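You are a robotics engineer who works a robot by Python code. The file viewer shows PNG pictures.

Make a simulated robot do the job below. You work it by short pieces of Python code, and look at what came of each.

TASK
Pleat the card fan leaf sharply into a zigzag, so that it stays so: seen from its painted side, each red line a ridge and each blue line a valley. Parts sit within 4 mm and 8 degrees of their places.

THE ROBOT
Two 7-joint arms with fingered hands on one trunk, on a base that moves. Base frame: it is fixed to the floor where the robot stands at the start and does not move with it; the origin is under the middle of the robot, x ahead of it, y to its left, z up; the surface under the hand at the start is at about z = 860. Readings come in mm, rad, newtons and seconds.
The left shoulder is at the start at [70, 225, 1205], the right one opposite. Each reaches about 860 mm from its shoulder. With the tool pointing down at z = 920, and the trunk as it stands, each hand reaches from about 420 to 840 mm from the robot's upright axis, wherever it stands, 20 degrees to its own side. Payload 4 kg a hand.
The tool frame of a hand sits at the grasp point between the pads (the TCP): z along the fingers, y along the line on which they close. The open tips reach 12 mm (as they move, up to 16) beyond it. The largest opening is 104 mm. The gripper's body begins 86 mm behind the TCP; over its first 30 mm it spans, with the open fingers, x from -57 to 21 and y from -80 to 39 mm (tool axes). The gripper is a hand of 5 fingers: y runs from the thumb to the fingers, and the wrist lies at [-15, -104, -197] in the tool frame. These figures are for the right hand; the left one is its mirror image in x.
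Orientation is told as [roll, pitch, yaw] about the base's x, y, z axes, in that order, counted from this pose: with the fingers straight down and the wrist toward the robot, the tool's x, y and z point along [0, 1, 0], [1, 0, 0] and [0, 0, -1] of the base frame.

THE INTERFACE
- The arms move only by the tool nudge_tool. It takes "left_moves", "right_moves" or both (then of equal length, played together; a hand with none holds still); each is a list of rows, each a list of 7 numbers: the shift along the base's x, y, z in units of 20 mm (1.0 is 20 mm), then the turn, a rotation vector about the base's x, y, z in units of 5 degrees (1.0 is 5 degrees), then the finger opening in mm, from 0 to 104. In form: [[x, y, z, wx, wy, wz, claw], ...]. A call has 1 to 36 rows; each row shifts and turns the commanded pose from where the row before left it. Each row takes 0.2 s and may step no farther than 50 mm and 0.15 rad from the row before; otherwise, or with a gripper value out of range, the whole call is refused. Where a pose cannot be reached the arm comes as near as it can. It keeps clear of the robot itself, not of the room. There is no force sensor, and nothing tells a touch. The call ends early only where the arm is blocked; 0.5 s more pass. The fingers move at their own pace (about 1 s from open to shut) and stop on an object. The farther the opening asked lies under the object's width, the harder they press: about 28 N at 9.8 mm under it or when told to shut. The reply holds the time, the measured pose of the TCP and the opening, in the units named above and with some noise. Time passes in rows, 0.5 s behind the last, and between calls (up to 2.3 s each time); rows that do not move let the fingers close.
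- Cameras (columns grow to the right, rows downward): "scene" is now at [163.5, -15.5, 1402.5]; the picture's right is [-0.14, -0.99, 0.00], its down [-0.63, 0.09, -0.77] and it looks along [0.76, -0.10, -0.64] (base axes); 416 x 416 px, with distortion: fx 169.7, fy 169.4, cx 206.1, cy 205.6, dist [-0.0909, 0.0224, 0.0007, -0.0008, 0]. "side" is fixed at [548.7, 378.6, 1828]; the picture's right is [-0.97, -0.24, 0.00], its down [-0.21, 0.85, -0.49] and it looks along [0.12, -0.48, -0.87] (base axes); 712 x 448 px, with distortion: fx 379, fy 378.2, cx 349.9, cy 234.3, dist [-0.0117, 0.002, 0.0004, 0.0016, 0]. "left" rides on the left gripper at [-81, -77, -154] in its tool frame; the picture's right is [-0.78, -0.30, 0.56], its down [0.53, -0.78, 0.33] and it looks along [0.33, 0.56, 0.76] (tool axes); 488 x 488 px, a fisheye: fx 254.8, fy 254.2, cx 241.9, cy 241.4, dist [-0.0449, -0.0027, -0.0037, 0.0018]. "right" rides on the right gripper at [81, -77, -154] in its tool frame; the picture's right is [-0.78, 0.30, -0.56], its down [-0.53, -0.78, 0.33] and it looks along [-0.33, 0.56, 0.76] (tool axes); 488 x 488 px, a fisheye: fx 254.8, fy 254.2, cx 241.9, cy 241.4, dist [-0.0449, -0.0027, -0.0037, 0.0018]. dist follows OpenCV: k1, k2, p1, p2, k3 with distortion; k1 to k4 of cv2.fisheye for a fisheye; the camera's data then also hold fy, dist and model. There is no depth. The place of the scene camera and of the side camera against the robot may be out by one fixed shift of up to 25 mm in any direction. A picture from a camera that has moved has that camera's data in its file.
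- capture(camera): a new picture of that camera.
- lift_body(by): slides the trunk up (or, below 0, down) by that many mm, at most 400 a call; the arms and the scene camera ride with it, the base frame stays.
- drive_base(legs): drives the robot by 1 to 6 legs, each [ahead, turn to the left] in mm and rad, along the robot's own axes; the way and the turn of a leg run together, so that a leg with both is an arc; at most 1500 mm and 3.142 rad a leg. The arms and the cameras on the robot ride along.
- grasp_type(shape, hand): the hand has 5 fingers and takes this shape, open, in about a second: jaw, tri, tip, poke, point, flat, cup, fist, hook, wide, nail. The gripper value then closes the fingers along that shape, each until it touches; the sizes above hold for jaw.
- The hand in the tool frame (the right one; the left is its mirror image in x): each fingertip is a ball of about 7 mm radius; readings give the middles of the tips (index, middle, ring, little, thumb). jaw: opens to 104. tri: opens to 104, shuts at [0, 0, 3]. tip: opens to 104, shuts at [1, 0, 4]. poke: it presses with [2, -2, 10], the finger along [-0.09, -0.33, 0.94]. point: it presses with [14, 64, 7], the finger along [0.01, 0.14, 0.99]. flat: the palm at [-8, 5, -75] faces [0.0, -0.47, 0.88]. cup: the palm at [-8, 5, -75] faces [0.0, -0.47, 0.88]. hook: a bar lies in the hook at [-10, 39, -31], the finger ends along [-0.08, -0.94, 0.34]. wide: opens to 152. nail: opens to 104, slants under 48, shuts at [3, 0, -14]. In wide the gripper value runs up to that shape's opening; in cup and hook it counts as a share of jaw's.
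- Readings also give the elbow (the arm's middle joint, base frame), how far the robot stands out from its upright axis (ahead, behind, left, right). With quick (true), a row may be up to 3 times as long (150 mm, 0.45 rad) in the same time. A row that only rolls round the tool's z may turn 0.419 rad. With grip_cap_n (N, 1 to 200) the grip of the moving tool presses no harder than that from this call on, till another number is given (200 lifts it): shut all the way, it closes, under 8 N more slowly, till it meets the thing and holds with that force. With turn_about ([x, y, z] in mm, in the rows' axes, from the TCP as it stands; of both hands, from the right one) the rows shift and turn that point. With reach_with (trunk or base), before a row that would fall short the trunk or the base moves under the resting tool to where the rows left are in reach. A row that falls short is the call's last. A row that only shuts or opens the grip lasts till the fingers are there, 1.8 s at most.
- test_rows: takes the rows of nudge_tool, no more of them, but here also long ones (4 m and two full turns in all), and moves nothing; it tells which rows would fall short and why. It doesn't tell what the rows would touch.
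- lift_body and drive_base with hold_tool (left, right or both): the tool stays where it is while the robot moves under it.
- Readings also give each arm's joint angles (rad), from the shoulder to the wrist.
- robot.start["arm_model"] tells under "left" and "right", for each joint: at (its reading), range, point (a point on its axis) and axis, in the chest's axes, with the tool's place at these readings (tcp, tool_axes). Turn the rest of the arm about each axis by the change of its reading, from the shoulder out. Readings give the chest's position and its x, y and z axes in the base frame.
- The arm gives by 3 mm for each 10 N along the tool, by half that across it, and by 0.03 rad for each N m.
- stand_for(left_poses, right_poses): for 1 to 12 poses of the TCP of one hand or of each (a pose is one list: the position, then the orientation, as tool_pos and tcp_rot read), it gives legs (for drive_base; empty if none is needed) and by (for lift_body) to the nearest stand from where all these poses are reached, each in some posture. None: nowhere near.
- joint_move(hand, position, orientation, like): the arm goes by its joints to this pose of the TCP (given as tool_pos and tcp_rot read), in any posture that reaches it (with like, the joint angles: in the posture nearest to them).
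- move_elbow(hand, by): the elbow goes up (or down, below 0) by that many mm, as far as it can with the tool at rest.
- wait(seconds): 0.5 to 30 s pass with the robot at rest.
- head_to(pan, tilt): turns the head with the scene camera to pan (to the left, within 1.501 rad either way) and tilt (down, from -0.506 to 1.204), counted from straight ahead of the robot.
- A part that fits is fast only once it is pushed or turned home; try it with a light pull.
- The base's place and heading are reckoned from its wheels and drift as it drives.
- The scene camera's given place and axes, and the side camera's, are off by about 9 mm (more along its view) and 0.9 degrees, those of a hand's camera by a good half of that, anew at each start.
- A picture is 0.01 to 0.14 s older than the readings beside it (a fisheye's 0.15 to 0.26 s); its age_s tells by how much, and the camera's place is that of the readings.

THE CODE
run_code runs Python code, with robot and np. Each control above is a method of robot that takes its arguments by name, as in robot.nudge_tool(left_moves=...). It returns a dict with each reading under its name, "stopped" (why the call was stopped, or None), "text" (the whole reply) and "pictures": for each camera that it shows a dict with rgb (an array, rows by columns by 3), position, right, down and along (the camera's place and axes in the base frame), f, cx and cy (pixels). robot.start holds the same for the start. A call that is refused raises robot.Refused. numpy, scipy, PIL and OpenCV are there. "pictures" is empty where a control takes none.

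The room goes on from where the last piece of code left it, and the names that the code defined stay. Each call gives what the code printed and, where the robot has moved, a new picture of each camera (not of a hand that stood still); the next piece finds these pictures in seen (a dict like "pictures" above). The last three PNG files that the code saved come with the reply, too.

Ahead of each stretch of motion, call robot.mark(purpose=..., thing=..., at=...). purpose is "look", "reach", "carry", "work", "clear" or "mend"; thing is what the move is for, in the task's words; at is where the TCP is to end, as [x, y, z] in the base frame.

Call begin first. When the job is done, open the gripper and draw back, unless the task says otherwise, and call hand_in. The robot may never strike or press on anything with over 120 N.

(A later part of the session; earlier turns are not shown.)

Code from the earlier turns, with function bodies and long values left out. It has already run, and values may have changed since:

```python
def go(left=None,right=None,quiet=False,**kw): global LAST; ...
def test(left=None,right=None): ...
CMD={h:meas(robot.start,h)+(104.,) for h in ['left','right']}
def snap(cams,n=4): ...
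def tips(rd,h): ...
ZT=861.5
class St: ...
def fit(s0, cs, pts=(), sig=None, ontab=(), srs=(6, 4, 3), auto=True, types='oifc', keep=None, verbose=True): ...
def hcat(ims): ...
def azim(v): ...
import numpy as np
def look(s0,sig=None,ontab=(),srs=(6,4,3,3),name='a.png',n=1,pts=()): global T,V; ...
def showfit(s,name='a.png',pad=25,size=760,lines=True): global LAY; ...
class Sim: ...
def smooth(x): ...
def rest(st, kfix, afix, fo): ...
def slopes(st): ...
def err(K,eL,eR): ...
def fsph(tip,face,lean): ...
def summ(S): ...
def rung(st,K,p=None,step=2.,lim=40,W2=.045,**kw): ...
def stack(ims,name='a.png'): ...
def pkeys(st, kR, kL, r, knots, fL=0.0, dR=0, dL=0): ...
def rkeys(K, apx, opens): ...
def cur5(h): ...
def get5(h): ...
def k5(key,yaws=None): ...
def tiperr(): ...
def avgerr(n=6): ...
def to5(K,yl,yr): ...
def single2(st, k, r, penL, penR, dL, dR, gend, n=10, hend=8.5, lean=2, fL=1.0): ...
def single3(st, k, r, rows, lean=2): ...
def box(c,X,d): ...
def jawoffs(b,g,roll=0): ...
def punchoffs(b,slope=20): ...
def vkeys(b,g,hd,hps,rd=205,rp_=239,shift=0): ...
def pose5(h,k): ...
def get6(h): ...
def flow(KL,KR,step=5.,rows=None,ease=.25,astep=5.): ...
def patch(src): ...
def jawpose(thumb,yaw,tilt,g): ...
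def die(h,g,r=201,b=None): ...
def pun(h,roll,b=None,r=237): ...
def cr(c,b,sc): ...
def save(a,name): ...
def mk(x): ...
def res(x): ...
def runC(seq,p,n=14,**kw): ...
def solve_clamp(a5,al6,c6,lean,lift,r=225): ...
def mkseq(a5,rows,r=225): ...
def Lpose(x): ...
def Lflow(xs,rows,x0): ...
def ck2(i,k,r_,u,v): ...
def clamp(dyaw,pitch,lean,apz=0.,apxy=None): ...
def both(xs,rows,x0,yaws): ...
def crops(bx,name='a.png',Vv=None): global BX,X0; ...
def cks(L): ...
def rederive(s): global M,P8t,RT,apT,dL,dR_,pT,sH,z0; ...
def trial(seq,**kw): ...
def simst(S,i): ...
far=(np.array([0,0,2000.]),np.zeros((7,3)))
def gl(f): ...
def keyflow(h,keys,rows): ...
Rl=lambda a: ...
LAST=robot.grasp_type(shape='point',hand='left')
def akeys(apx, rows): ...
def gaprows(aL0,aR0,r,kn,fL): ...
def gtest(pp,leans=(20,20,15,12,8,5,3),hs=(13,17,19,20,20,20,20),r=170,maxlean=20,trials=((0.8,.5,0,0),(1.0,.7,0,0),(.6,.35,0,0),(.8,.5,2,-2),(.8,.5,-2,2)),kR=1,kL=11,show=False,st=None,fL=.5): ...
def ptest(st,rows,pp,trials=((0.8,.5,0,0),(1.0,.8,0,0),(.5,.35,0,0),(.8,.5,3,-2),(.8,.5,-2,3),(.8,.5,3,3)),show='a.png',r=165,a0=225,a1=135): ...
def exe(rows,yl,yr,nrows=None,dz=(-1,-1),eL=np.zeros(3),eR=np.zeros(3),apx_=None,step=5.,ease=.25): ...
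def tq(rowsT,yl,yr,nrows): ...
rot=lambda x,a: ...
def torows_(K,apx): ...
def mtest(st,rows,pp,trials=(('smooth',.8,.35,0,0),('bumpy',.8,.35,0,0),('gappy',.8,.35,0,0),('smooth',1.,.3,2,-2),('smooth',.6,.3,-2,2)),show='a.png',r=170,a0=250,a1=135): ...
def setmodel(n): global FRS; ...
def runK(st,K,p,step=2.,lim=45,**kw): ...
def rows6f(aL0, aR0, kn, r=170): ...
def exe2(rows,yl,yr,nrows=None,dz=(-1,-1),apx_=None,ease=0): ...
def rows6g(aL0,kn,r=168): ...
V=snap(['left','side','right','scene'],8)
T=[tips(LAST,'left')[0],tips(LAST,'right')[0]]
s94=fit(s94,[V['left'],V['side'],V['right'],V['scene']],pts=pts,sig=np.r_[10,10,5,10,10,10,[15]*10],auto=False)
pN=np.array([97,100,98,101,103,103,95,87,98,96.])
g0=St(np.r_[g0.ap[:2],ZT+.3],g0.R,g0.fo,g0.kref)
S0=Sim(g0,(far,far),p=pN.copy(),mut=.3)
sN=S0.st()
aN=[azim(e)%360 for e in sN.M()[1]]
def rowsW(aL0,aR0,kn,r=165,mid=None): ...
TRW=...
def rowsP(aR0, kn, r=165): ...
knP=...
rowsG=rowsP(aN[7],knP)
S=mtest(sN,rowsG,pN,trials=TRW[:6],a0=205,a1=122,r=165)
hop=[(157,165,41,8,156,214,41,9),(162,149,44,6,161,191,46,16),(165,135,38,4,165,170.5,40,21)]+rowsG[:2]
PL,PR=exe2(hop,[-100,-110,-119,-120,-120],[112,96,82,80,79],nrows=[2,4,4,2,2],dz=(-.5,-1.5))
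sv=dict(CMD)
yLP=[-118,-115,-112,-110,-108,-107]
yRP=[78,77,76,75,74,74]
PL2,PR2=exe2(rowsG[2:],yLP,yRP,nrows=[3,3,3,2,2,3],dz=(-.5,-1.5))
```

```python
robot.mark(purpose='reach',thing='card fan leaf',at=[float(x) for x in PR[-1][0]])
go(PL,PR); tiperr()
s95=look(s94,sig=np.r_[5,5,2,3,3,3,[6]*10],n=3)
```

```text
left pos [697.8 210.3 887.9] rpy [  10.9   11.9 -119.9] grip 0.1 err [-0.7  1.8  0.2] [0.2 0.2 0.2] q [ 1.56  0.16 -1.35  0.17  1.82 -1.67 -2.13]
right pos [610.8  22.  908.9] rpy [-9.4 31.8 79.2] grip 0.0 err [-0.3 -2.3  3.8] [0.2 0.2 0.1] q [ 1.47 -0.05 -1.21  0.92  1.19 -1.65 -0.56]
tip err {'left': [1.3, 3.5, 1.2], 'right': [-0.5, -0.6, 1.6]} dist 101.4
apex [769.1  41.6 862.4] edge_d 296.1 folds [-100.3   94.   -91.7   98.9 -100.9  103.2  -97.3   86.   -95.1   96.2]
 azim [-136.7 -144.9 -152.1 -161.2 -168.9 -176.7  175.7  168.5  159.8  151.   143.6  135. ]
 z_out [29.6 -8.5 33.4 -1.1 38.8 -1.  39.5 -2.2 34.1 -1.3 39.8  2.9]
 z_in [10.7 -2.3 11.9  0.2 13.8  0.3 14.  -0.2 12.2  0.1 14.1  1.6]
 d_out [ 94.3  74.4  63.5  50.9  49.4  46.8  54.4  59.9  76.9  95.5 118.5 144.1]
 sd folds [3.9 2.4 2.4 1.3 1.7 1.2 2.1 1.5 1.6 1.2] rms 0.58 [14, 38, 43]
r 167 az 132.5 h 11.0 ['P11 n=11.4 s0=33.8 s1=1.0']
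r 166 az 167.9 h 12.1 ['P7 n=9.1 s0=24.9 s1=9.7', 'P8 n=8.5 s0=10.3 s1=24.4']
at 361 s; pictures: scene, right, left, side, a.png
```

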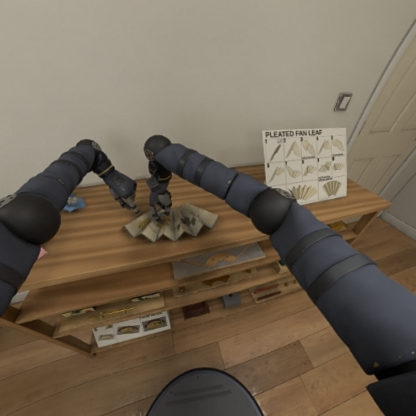

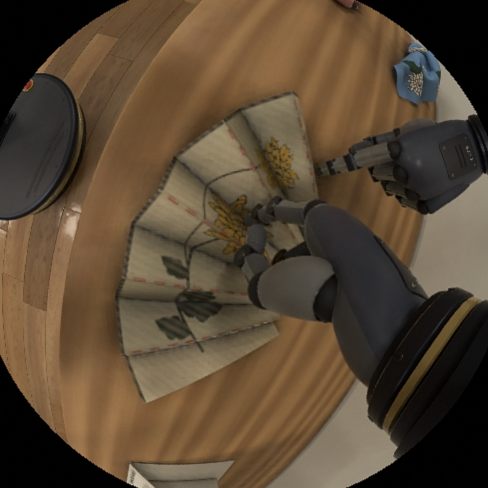

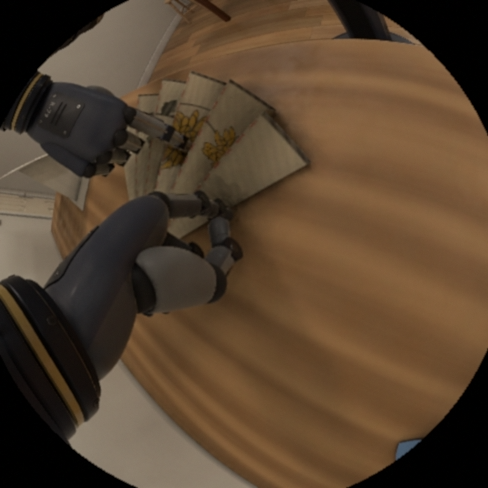

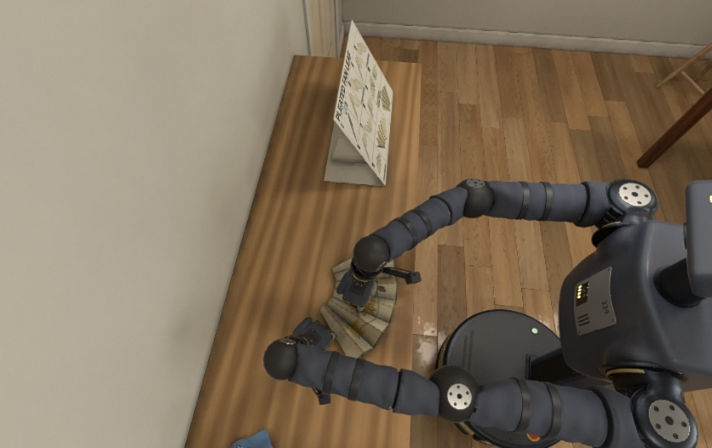

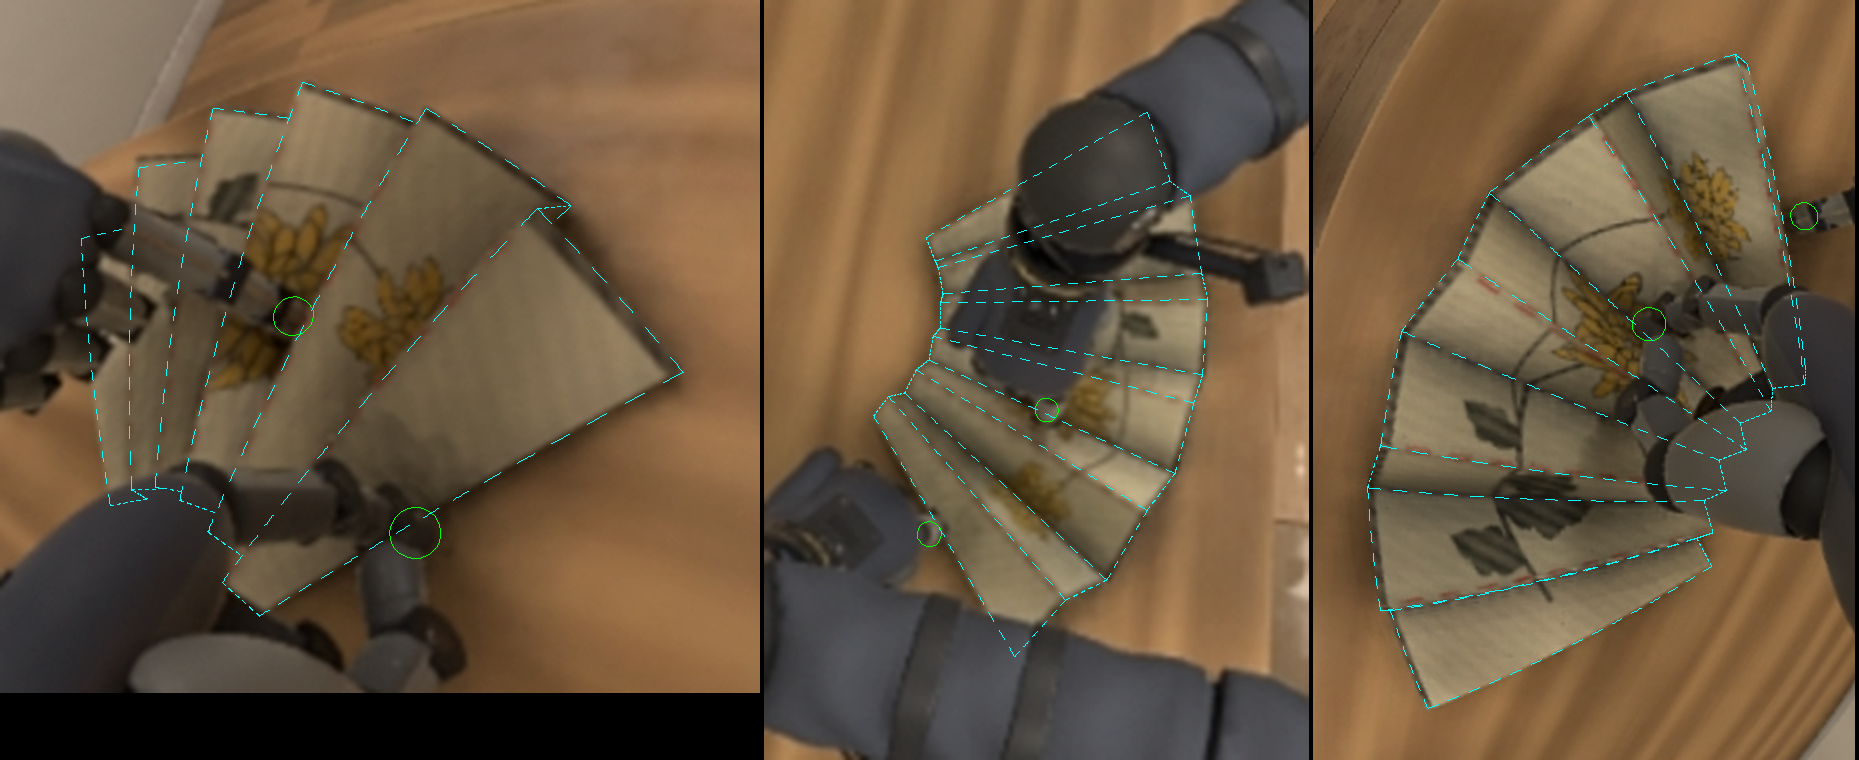

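```python
knP=[(1,76,12,13,0,26),(4,57,12,16,-8,28),(7,42,11.5,19.5,-16,28),(9,30,11.5,21,-24,28),(11,19,12.5,21,-30,28),(13,8.5,14,19,-32,27)]
rowsG=rowsP(168.2,knP)
eL=np.array([.8,1.5,1.0]); eR=np.array([-.5,-1.2,.8])
PL,PR=exe2(rowsG[:2],yLP[:2],yRP[:2],nrows=[3,3],dz=(-.5,-1.5))
robot.mark(purpose='work',thing='card fan leaf',at=[float(x) for x in PL[-1][0]])
go(PL,PR); tiperr()
s96=look(simst(S,3),sig=np.r_[8,8,2,3,3,4,[10]*10],n=2,srs=(8,6,4,3))
save(cr(snap(['scene'],4)['scene'],(115,180,225,250),10),'b.png')
```

```text
left pos [669.  183.6 875.4] rpy [   8.8    0.1 -114.9] grip 0.1 err [-0.5  1.1  0.3] [0.  0.1 0.1] q [ 1.47  0.31 -1.25  0.46  1.93 -1.66 -1.88]
right pos [610.7  29.2 914.3] rpy [-9.6 35.9 77.2] grip 95.9 err [ 0.1 -1.3  2.4] [0.2 0.2 0. ] q [ 1.59 -0.11 -1.44  0.81  1.39 -1.59 -0.54]
tip err {'left': [1.0, 2.9, 1.5], 'right': [-0.5, -0.3, 0.1]} dist 57.2
apex [765.2  40.9 862.6] edge_d 292.0 folds [-108.5   92.2  -90.9   98.6  -97.3   91.7 -102.2  122.1 -145.6  141.1]
 azim [-138.7 -145.3 -152.8 -161.8 -169.7 -177.4  174.3  165.9  159.2  154.4  152.1  146.5]
 z_out [38.4 -5.1 35.9  1.6 41.2  1.2 39.3  1.9 45.1 -2.8 48.3  2. ]
 z_in [13.8 -1.  12.9  1.3 14.7  1.1 14.1  1.4 16.  -0.2 17.1  1.4]
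 d_out [ 86.4  69.5  58.9  46.3  45.6  43.   51.6  59.7  75.6  82.8  92.3 103.5]
 sd folds [2.8 2.6 2.5 1.4 1.8 1.3 2.  1.2 1.4 2. ] rms 0.76 [11, 33, 44]
r 164 az 145.7 h 12.0 ['P11 n=6.8 s0=26.0 s1=8.1']
r 163 az 165.9 h 13.8 ['P7 n=8.4 s0=25.1 s1=8.8', 'P8 n=6.8 s0=10.1 s1=23.9']
at 363 s; pictures: scene, right, left, side, a.png, b.png
```

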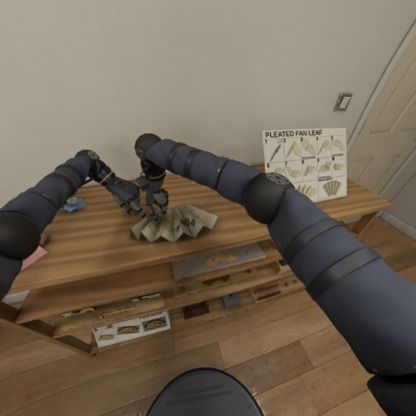

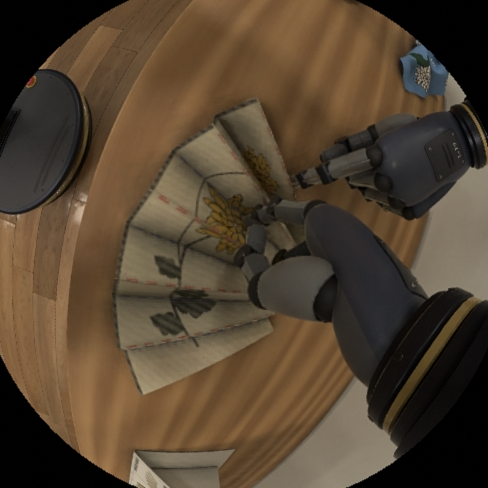

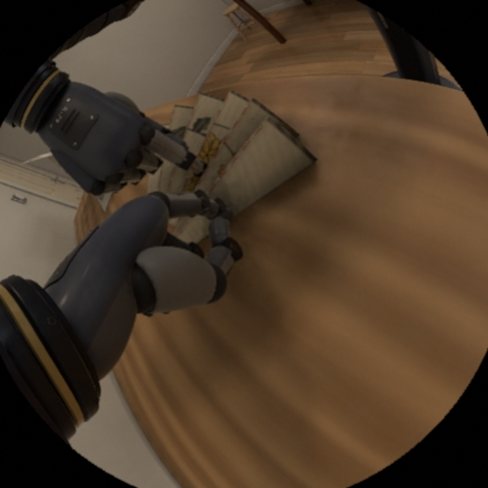

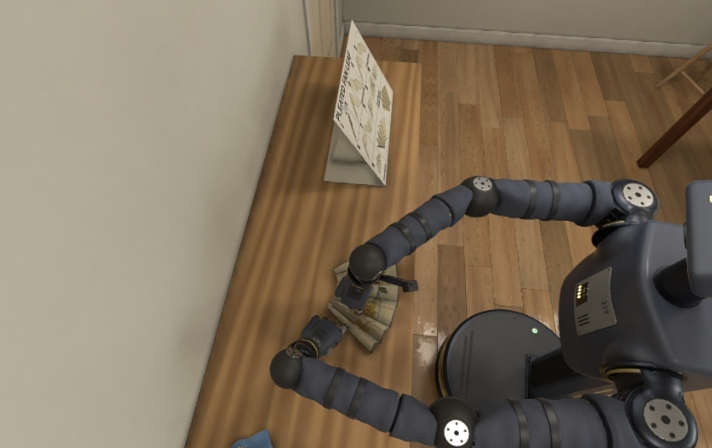

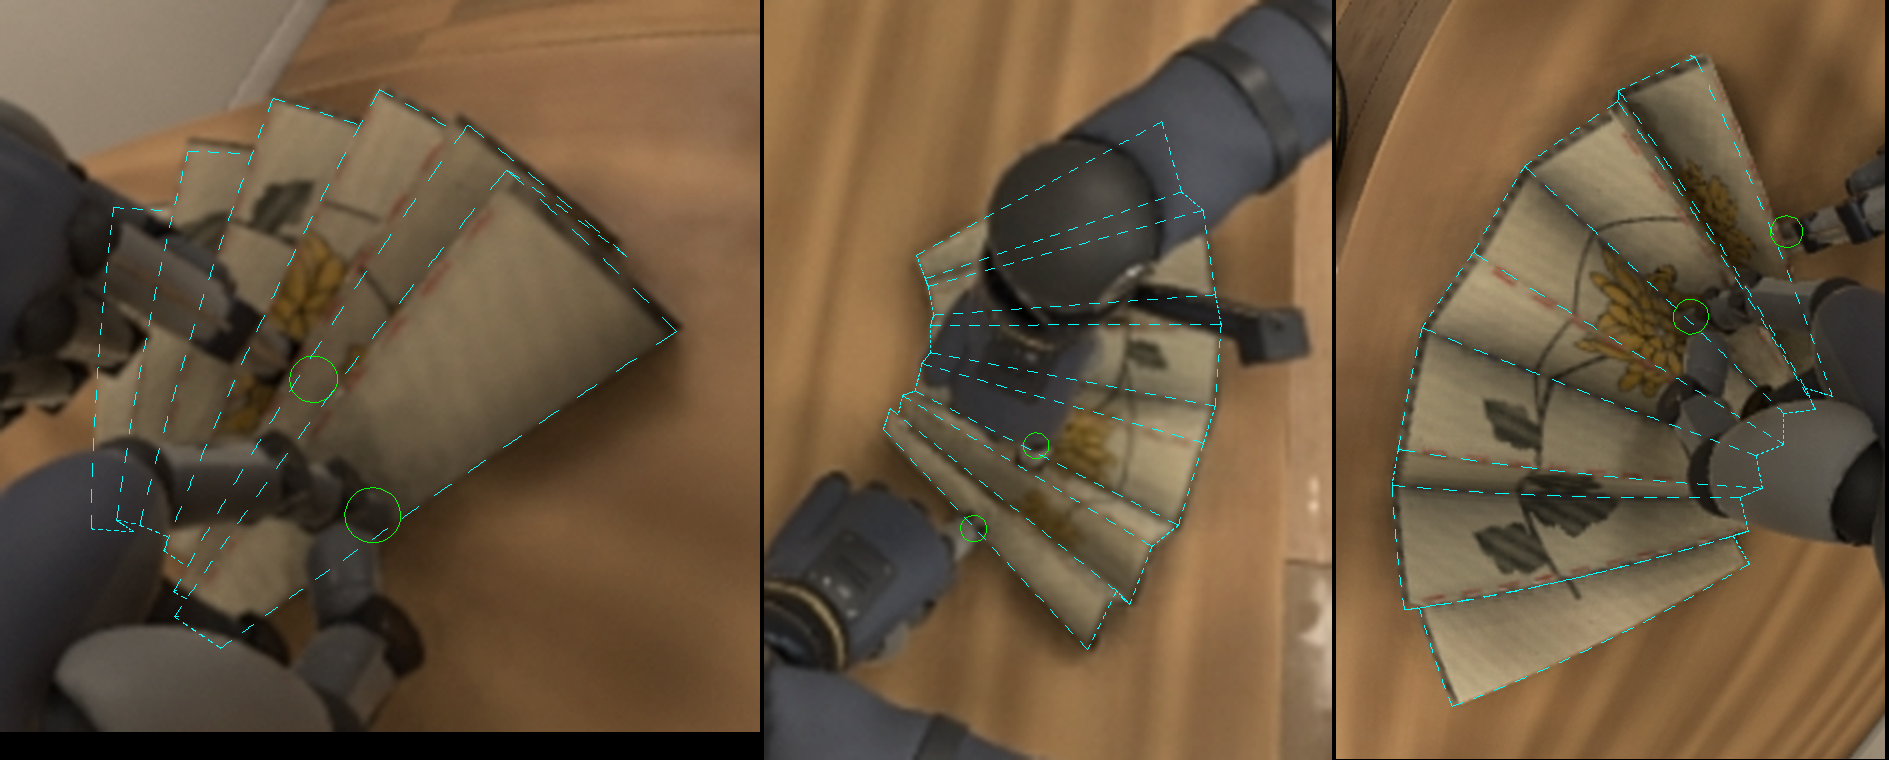

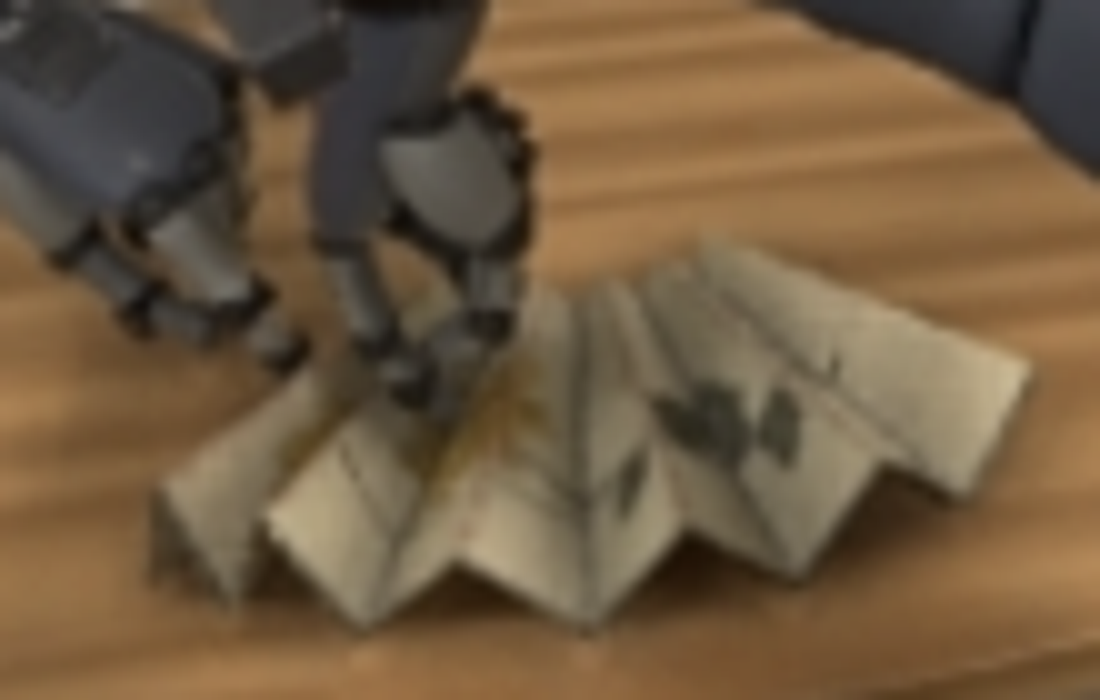

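```python
knP=[(6,42,11.5,20,-16,28),(8,30,11.5,22,-24,29),(10,19,12.5,22,-30,30),(12,8.5,14,20.5,-32,29)]
rowsG=rowsP(168.2,knP)
PL,PR=exe2(rowsG,yLP[2:],yRP[2:],nrows=[2,2,2,3],dz=(-.5,-1.5))
robot.mark(purpose='work',thing='card fan leaf',at=[float(x) for x in PL[-1][0]])
go(PL,PR); tiperr()
s97=look(simst(S,7),sig=np.r_[8,8,2,3,3,4,[6]*10],n=2,srs=(8,6,4,3))
save(cr(snap(['scene'],4)['scene'],(115,180,225,250),10),'b.png')
```

```text
left pos [642.8 149.5 850.9] rpy [   8.5  -23.8 -106.8] grip 95.9 err [-0.2  2.6 -0.3] [0.2 0.3 0. ] q [ 1.28  0.4  -1.12  0.57  2.22 -1.58 -1.79]
right pos [610.5  35.1 920.9] rpy [-10.3  37.1  74. ] grip 95.9 err [ 0.4 -3.8  3.6] [-0.2 -0.1  0.2] q [ 1.61 -0.16 -1.44  0.74  1.38 -1.62 -0.51]
tip err {'left': [2.1, 7.5, -2.9], 'right': [-0.6, -6.4, 2.2]} dist 22.5
apex [768.   55.7 862.9] edge_d 296.8 folds [ -98.8   80.   -85.6   96.2 -106.5   98.5  -96.5  168.1 -180.1  177.1]
 azim [-132.3 -138.9 -147.9 -157.2 -165.6 -173.2  180.   171.3  163.9  169.2  163.9  168.7]
 z_out [42.2 -1.5 33.1 -0.  37.5 -3.1 39.8  3.5 44.5 -2.2 44.6 -3.3]
 z_in [15.3  0.4 12.2  0.9 13.7 -0.1 14.5  2.1 16.1  0.2 16.1 -0.2]
 d_out [108.1  88.4  71.2  55.6  51.2  46.9  52.   56.9  71.4  59.6  71.3  60.4]
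 sd folds [3.  2.4 2.7 2.7 2.  3.5 2.2 2.9 1.6 3.5] rms 0.98 [6, 19, 35]
r 161 az 163.6 h 9.6 ['P8 n=-13.0 s0=18.7 s1=14.9', 'P9 n=9.6 s0=17.2 s1=16.4', 'P10 n=-9.7 s0=16.4 s1=17.2', 'P11 n=8.8 s0=17.7 s1=15.9']
r 162 az 170.6 h 20.4 ['P7 n=14.0 s0=22.8 s1=10.9', 'P8 n=9.2 s0=15.1 s1=18.6', 'P9 n=-12.8 s0=16.3 s1=17.4', 'P10 n=12.8 s0=17.4 s1=16.3', 'P11 n=-13.6 s0=15.6 s1=18.0']
at 365 s; pictures: scene, right, left, side, a.png, b.png
```

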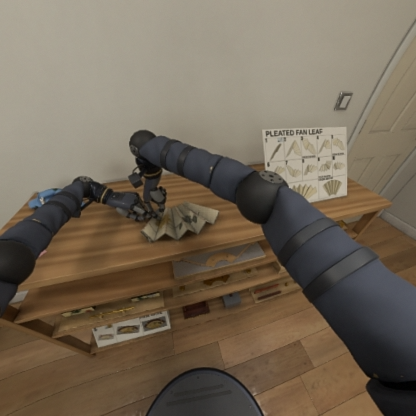

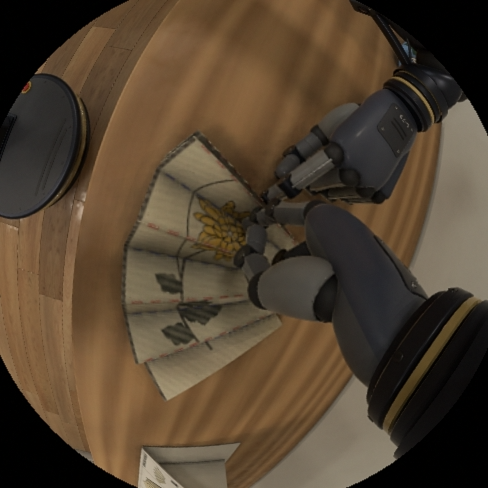

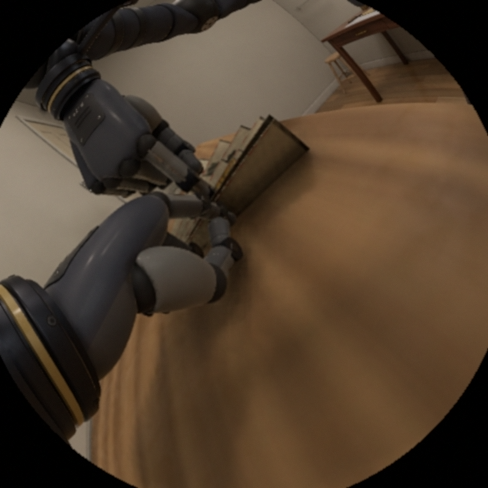

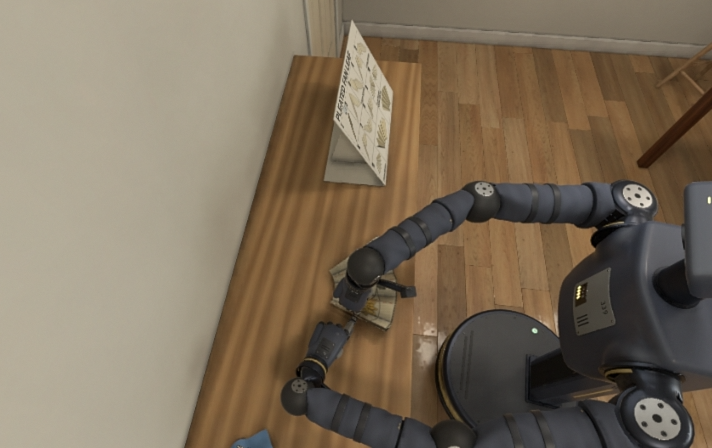

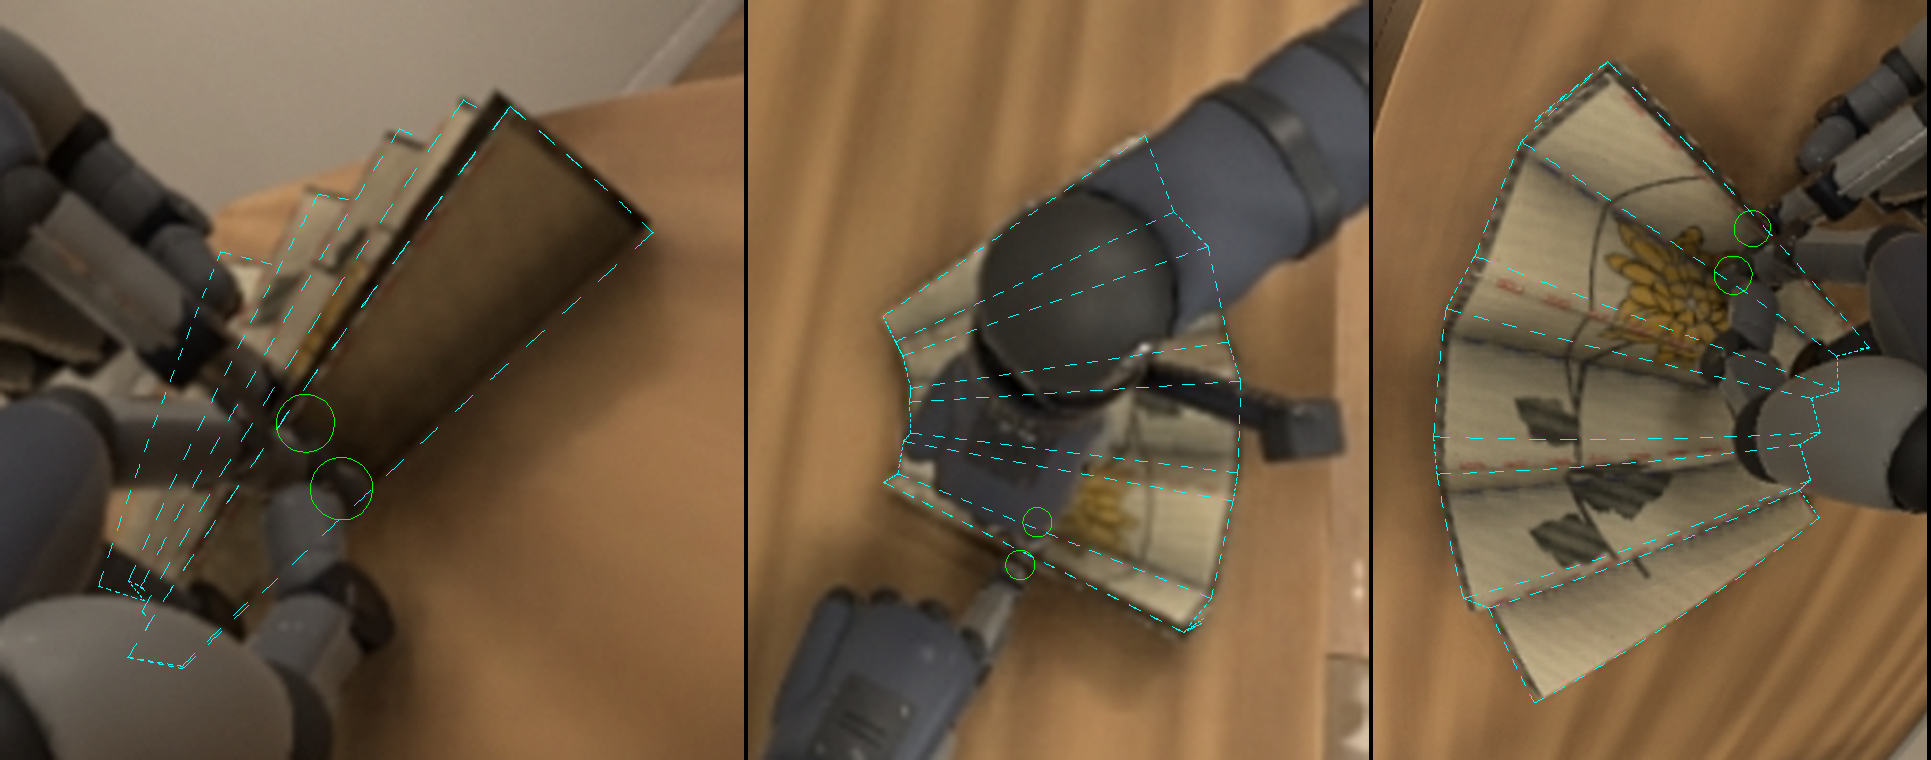

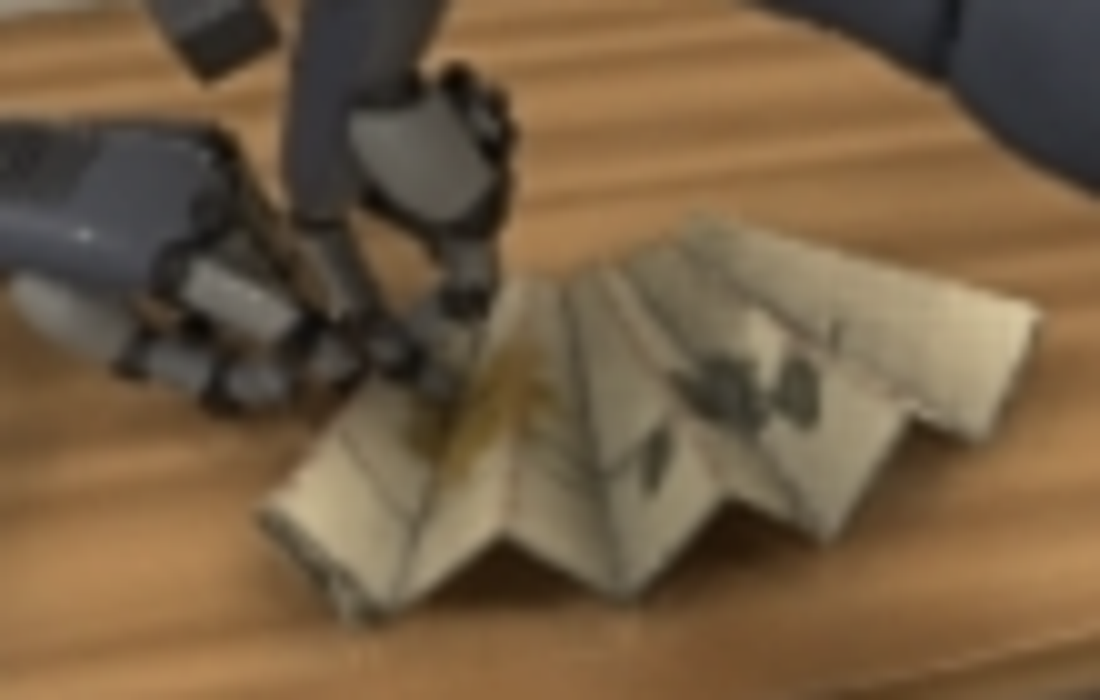

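```python
robot.wait(seconds=3)
knP=[(10,24,12.5,22,-28,28),(7,48,12,22,-14,26),(4,76,12,23,-2,22),(1,104,17,30,4,17),(-6,124,56,66,4,10),(-30,160,100,105,4,4)]
rowsG=rowsP(168.2,knP)
PL,PR=exe2(rowsG,[-107,-110,-113,-115,-112,-104],[74,75,76,78,82,90],nrows=[3,3,3,3,3,3],dz=(-.5,-1.5))
print(str(test(PL,PR))[:200])
robot.mark(purpose='clear',thing='card fan leaf',at=[float(x) for x in PL[-1][0]])
go(PL,PR); tiperr()
g0=rest(s97,7,171,np.array([-96,98,-98,100,-102,98,-96,102,-103,103.]))
s98=look(g0,sig=np.r_[8,8,2,3,3,5,[6]*10],n=4,srs=(8,6,4,3))
```

```text
every row is in reach
left fingertips at the last pose, as now bent (base frame): [[679.0, 182.0, 962.0], [703.0, 232.0, 1036.0], [716.0, 230.0, 1044.0], [727.0, 227.0, 1051.0], [676.0, 209.0, 993.0]]
left pos [706.2 235.8 977.6] rpy [  12.6   10.8 -104.1] grip 95.9 err [-0.6  0.   1.8] [-0.1  0.1 -0.1] q [ 1.66  0.3  -1.29  0.37  1.8  -1.66 -1.78]
right pos [618.3 -14.3 980.7] rpy [-10.   11.8  90.1] grip 0.0 err [ 0.6 -1.2  3.3] [ 0.2 -0.1  0.2] q [ 1.56  0.25 -1.21  1.16  1.58 -1.46 -0.76]
tip err {'left': [0.7, 1.9, 3.2], 'right': [1.2, 0.1, 1.1]} dist 152.2
apex [762.2  69.  862.4] edge_d 292.8 folds [ -93.9   96.4  -94.6   92.7  -93.3   89.5  -95.   107.  -104.5  101.1]
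 azim [-127.8 -136.6 -144.2 -152.5 -160.6 -169.  -177.2  174.   166.5  159.8  151.7  144.7]
 z_out [31.7 -4.2 35.9 -2.1 36.3 -1.2 37.   1.1 41.7 -1.8 36.8 -5.5]
 z_in [11.4 -0.9 12.8 -0.2 12.9  0.2 13.1  1.  14.8 -0.  13.1 -1.3]
 d_out [116.1  90.2  74.5  57.7  50.5  43.2  46.3  49.7  62.7  71.6  92.3 109.8]
 sd folds [2.3 1.3 1.2 1.1 1.2 1.3 1.5 1.9 2.1 1.8] rms 0.79 [27, 58, 47]
r 172 az 126.9 h 101.7 []
r 189 az 188.0 h 103.8 []
at 372 s; pictures: scene, right, left, side, a.png
```

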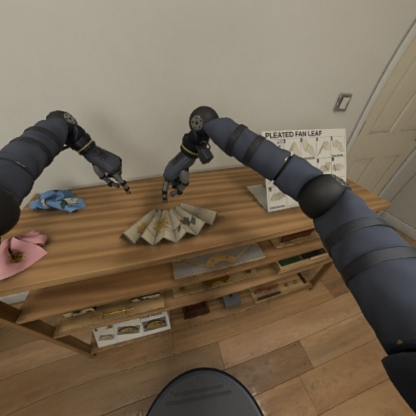

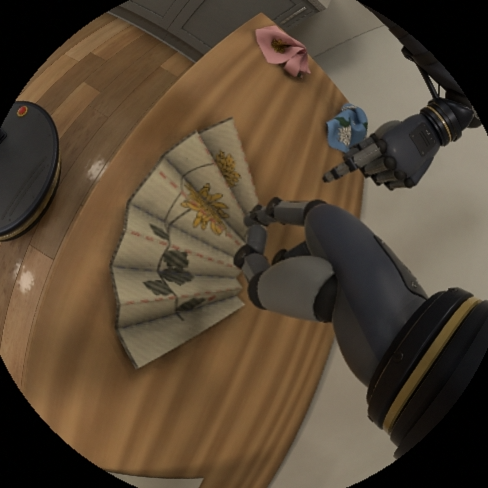

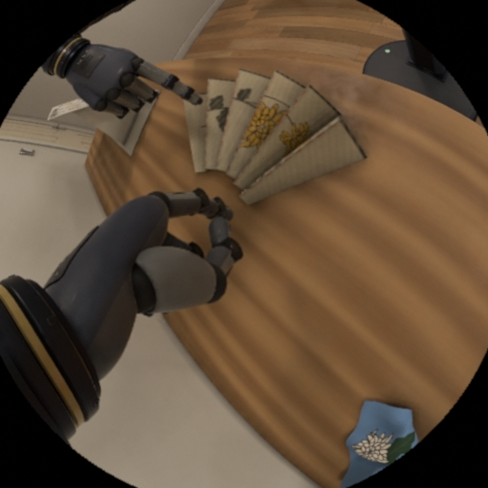

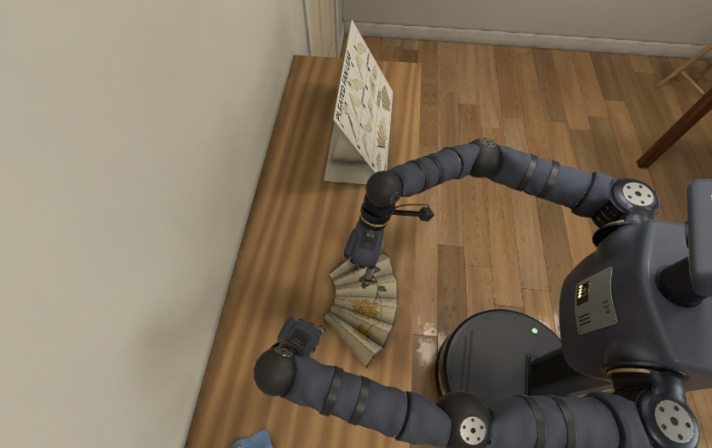

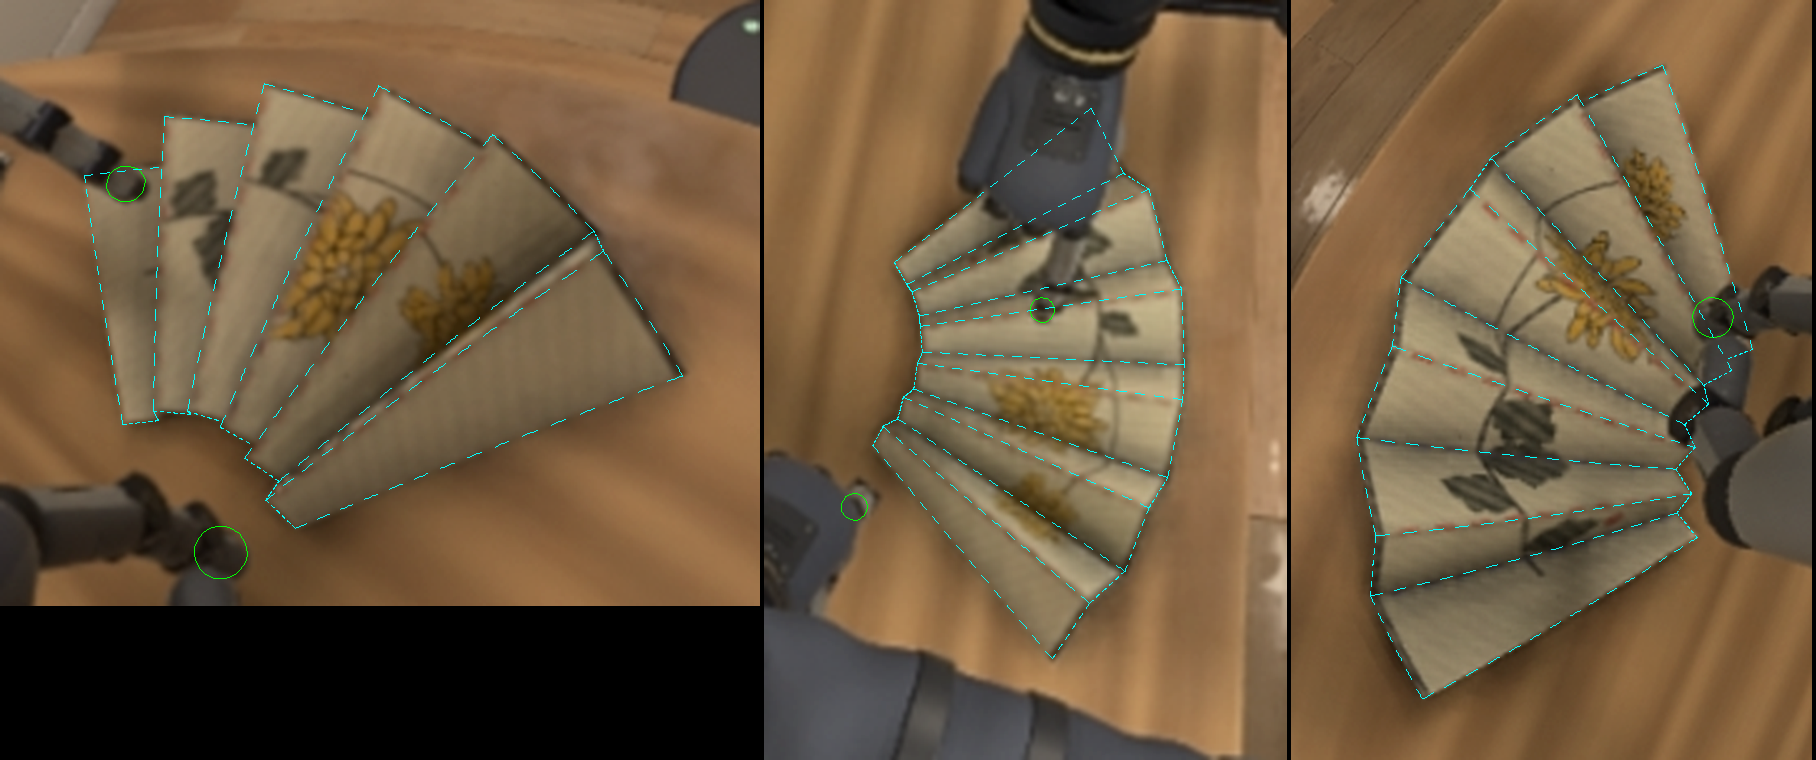

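```python
def fine(s0,n=10):
    global V,T
    V=snap(['left','side','right','scene'],n); T=[tips(LAST,'left')[0],tips(LAST,'right')[0]]
    s=fit(s0,[V['left'],V['side'],V['right'],V['scene']],sig=np.r_[4,4,2,3,3,3,[6]*10],srs=(3,3,2,2),ontab=(1,3,5,7,9,11)); s.V=V; return s
s99=fine(s98)
robot.wait(seconds=12)
s100=fine(s99)
showfit(s100,size=480)
save(cr(V['scene'],(112,190,225,250),13),'b.png')
```

```text
apex [761.7  69.2 861.9] edge_d 292.4 folds [ -95.2   98.2  -96.    92.1  -91.3   88.3  -98.1  107.  -104.1   98.7]
 azim [-128.1 -136.7 -144.4 -152.4 -160.6 -168.9 -177.5  173.9  166.7  159.7  151.8  144.1]
 z_out [35.6 -1.1 39.  -0.2 37.9  0.3 37.   0.6 42.3 -0.1 39.3 -0.8]
 z_in [12.3 -0.1 13.5  0.2 13.1  0.3 12.8  0.4 14.6  0.2 13.6 -0. ]
 d_out [115.1  89.3  74.2  57.5  50.4  42.8  46.   49.5  62.1  71.4  92.  111. ]
 sd folds [2.  1.1 1.  1.1 1.1 1.1 1.1 1.3 1.2 1.9] rms 0.66 [26, 59, 48, 60]
apex [761.7  68.7 861.7] edge_d 292.3 folds [ -95.4   97.9  -95.9   92.2  -91.3   88.3  -98.2  106.9 -104.9  100.1]
 azim [-128.3 -136.8 -144.6 -152.5 -160.8 -169.1 -177.7  173.7  166.5  159.5  151.8  144.2]
 z_out [35.9 -1.  39.  -0.1 37.9  0.3 37.   0.5 42.3 -0.1 39.9 -0.5]
 z_in [12.3 -0.2 13.4  0.1 13.   0.2 12.7  0.3 14.5  0.1 13.7 -0. ]
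 d_out [114.6  89.   73.9  57.2  50.3  42.7  46.1  49.6  62.4  71.8  92.2 110.8]
 sd folds [2.  1.1 1.1 1.1 1.1 1.1 1.1 1.3 1.2 1.5] rms 0.62 [26, 58, 46, 62]
r 172 az 126.7 h 101.7 []
r 189 az 187.9 h 103.8 []
at 384 s; pictures: scene, side, a.png, b.png
```

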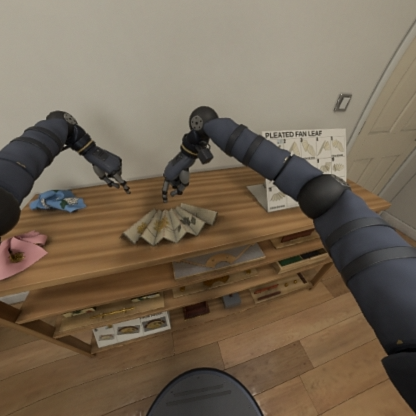

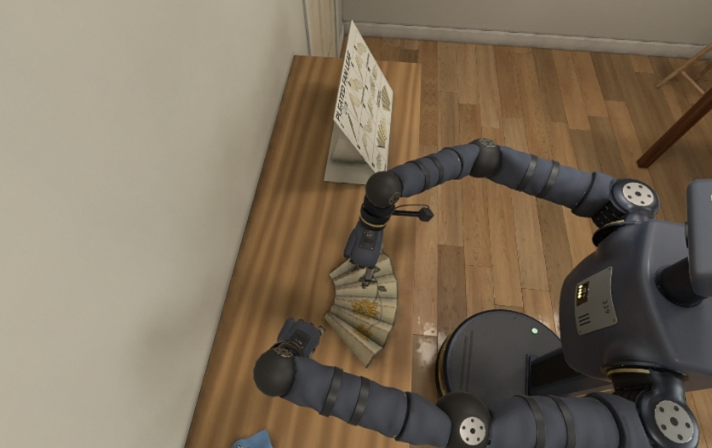

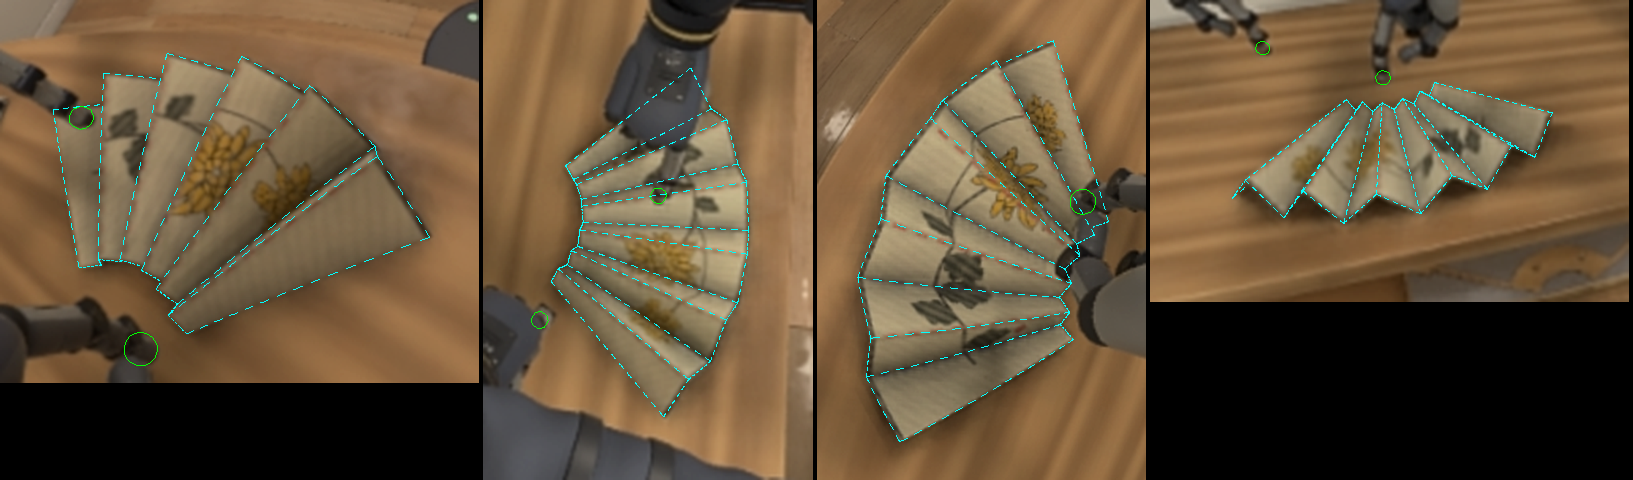

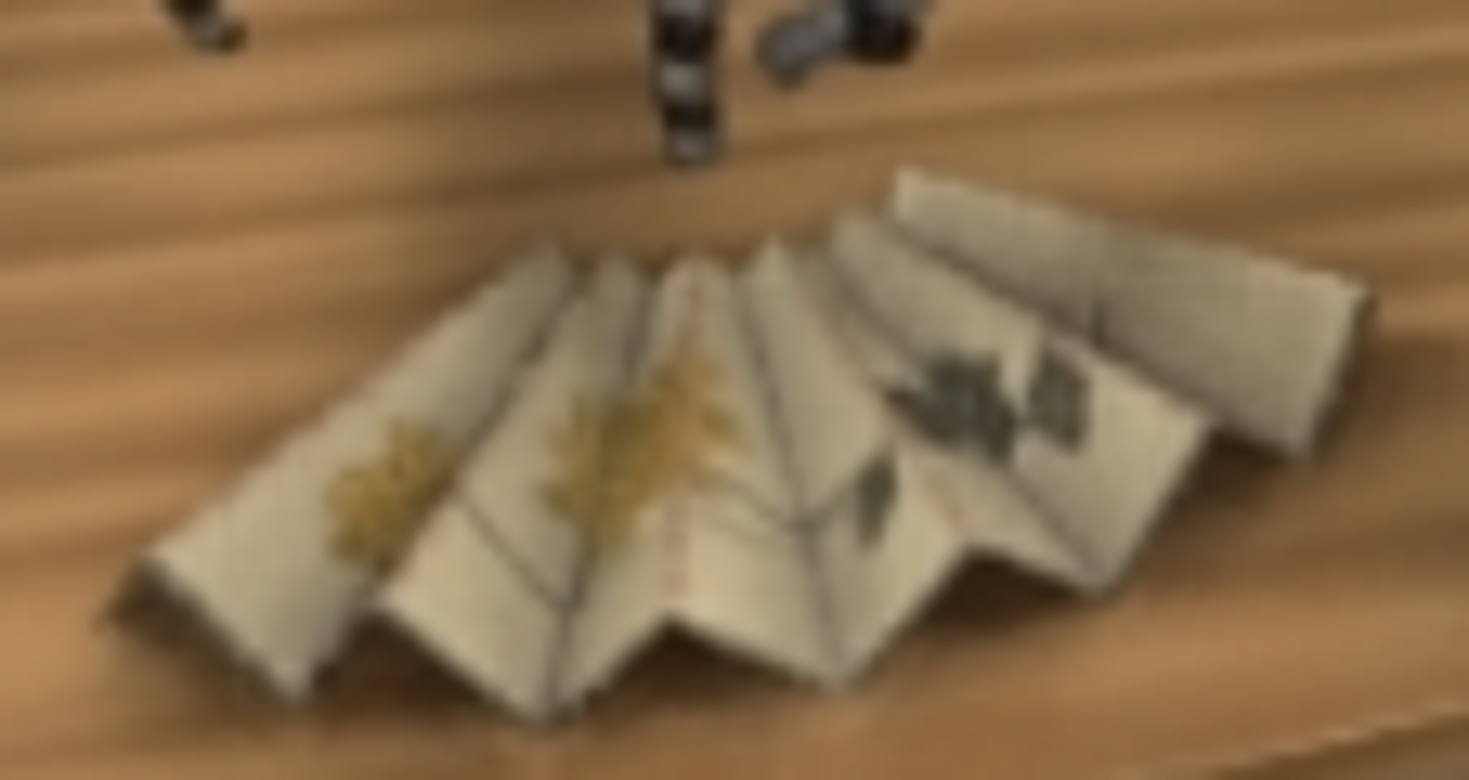

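```python
kl,kr=get6('left'),get6('right')
PL,PR=flow([np.r_[545,175,ZT+175,-78,8,10]],[np.r_[505,-55,ZT+175,78,8,10]],rows=[9],ease=.25)
print(str(test(PL,PR))[:120])
robot.mark(purpose='clear',thing='card fan leaf',at=[float(x) for x in PR[-1][0]])
go(PL,PR)
LAST=robot.grasp_type(shape='jaw',hand='left'); LAST=robot.grasp_type(shape='jaw',hand='right')
print(LAST['left_grip_width'],LAST['right_grip_width'],LAST['left_tool_pos'],LAST['right_tool_pos'])
s101=fine(s100,8); showfit(s101,size=480)
st0=robot.start['pictures']
save(np.vstack([hcat([cr(st0['side'],(180,0,480,448),1.7),cr(V['side'],(180,0,480,448),1.7),cr(V['scene'],(0,80,416,330),2.)])]),'b.png')
```

```text
every row is in reach
left fingertips at the last pose, as now bent (base frame): [[546.0, 177.0, 1038.0], [547.0, 238.0
left pos [ 546.6  239.8 1047.9] rpy [ 10.1   7.8 -77.8] grip 95.9 err [-0.   0.2 -0.6] [-0.1 -0.1  0.2] q [ 1.74  0.93 -1.3   1.59  1.87 -1.47 -0.7 ]
right pos [ 506.3 -118.7 1049.2] rpy [-10.1   7.9  78.3] grip 0.0 err [ 0.8 -1.3  3.8] [ 0.1 -0.1  0.3] q [ 1.6   0.71 -1.1   1.78  1.7  -1.52 -0.33]
99.3 94.5 [546.4, 239.6, 1047.7] [505.9, -119.0, 1049.0]
apex [761.8  69.7 861.9] edge_d 292.5 folds [ -94.4   98.2  -96.8   92.4  -89.7   86.1  -96.8  105.7 -106.1  103.2]
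 azim [-128.  -136.6 -144.4 -152.3 -160.5 -168.8 -177.6  173.7  166.4  159.3  151.8  144.4]
 z_out [35.8 -0.6 39.2 -0.3 38.   0.4 36.1  0.  41.4 -0.7 40.3 -0.8]
 z_in [12.4  0.  13.6  0.2 13.2  0.4 12.5  0.2 14.3  0.  13.9 -0. ]
 d_out [115.7  89.6  74.4  57.7  50.7  43.   46.1  49.8  62.6  72.4  92.2 110.1]
 sd folds [2.  1.3 1.1 1.2 1.1 1.3 1.  1.5 1.1 1.5] rms 0.63 [47, 51, 50, 57]
r 294 az 151.6 h 174.1 []
r 333 az 207.8 h 176.3 []
at 395 s; pictures: scene, right, left, side, a.png, b.png
```

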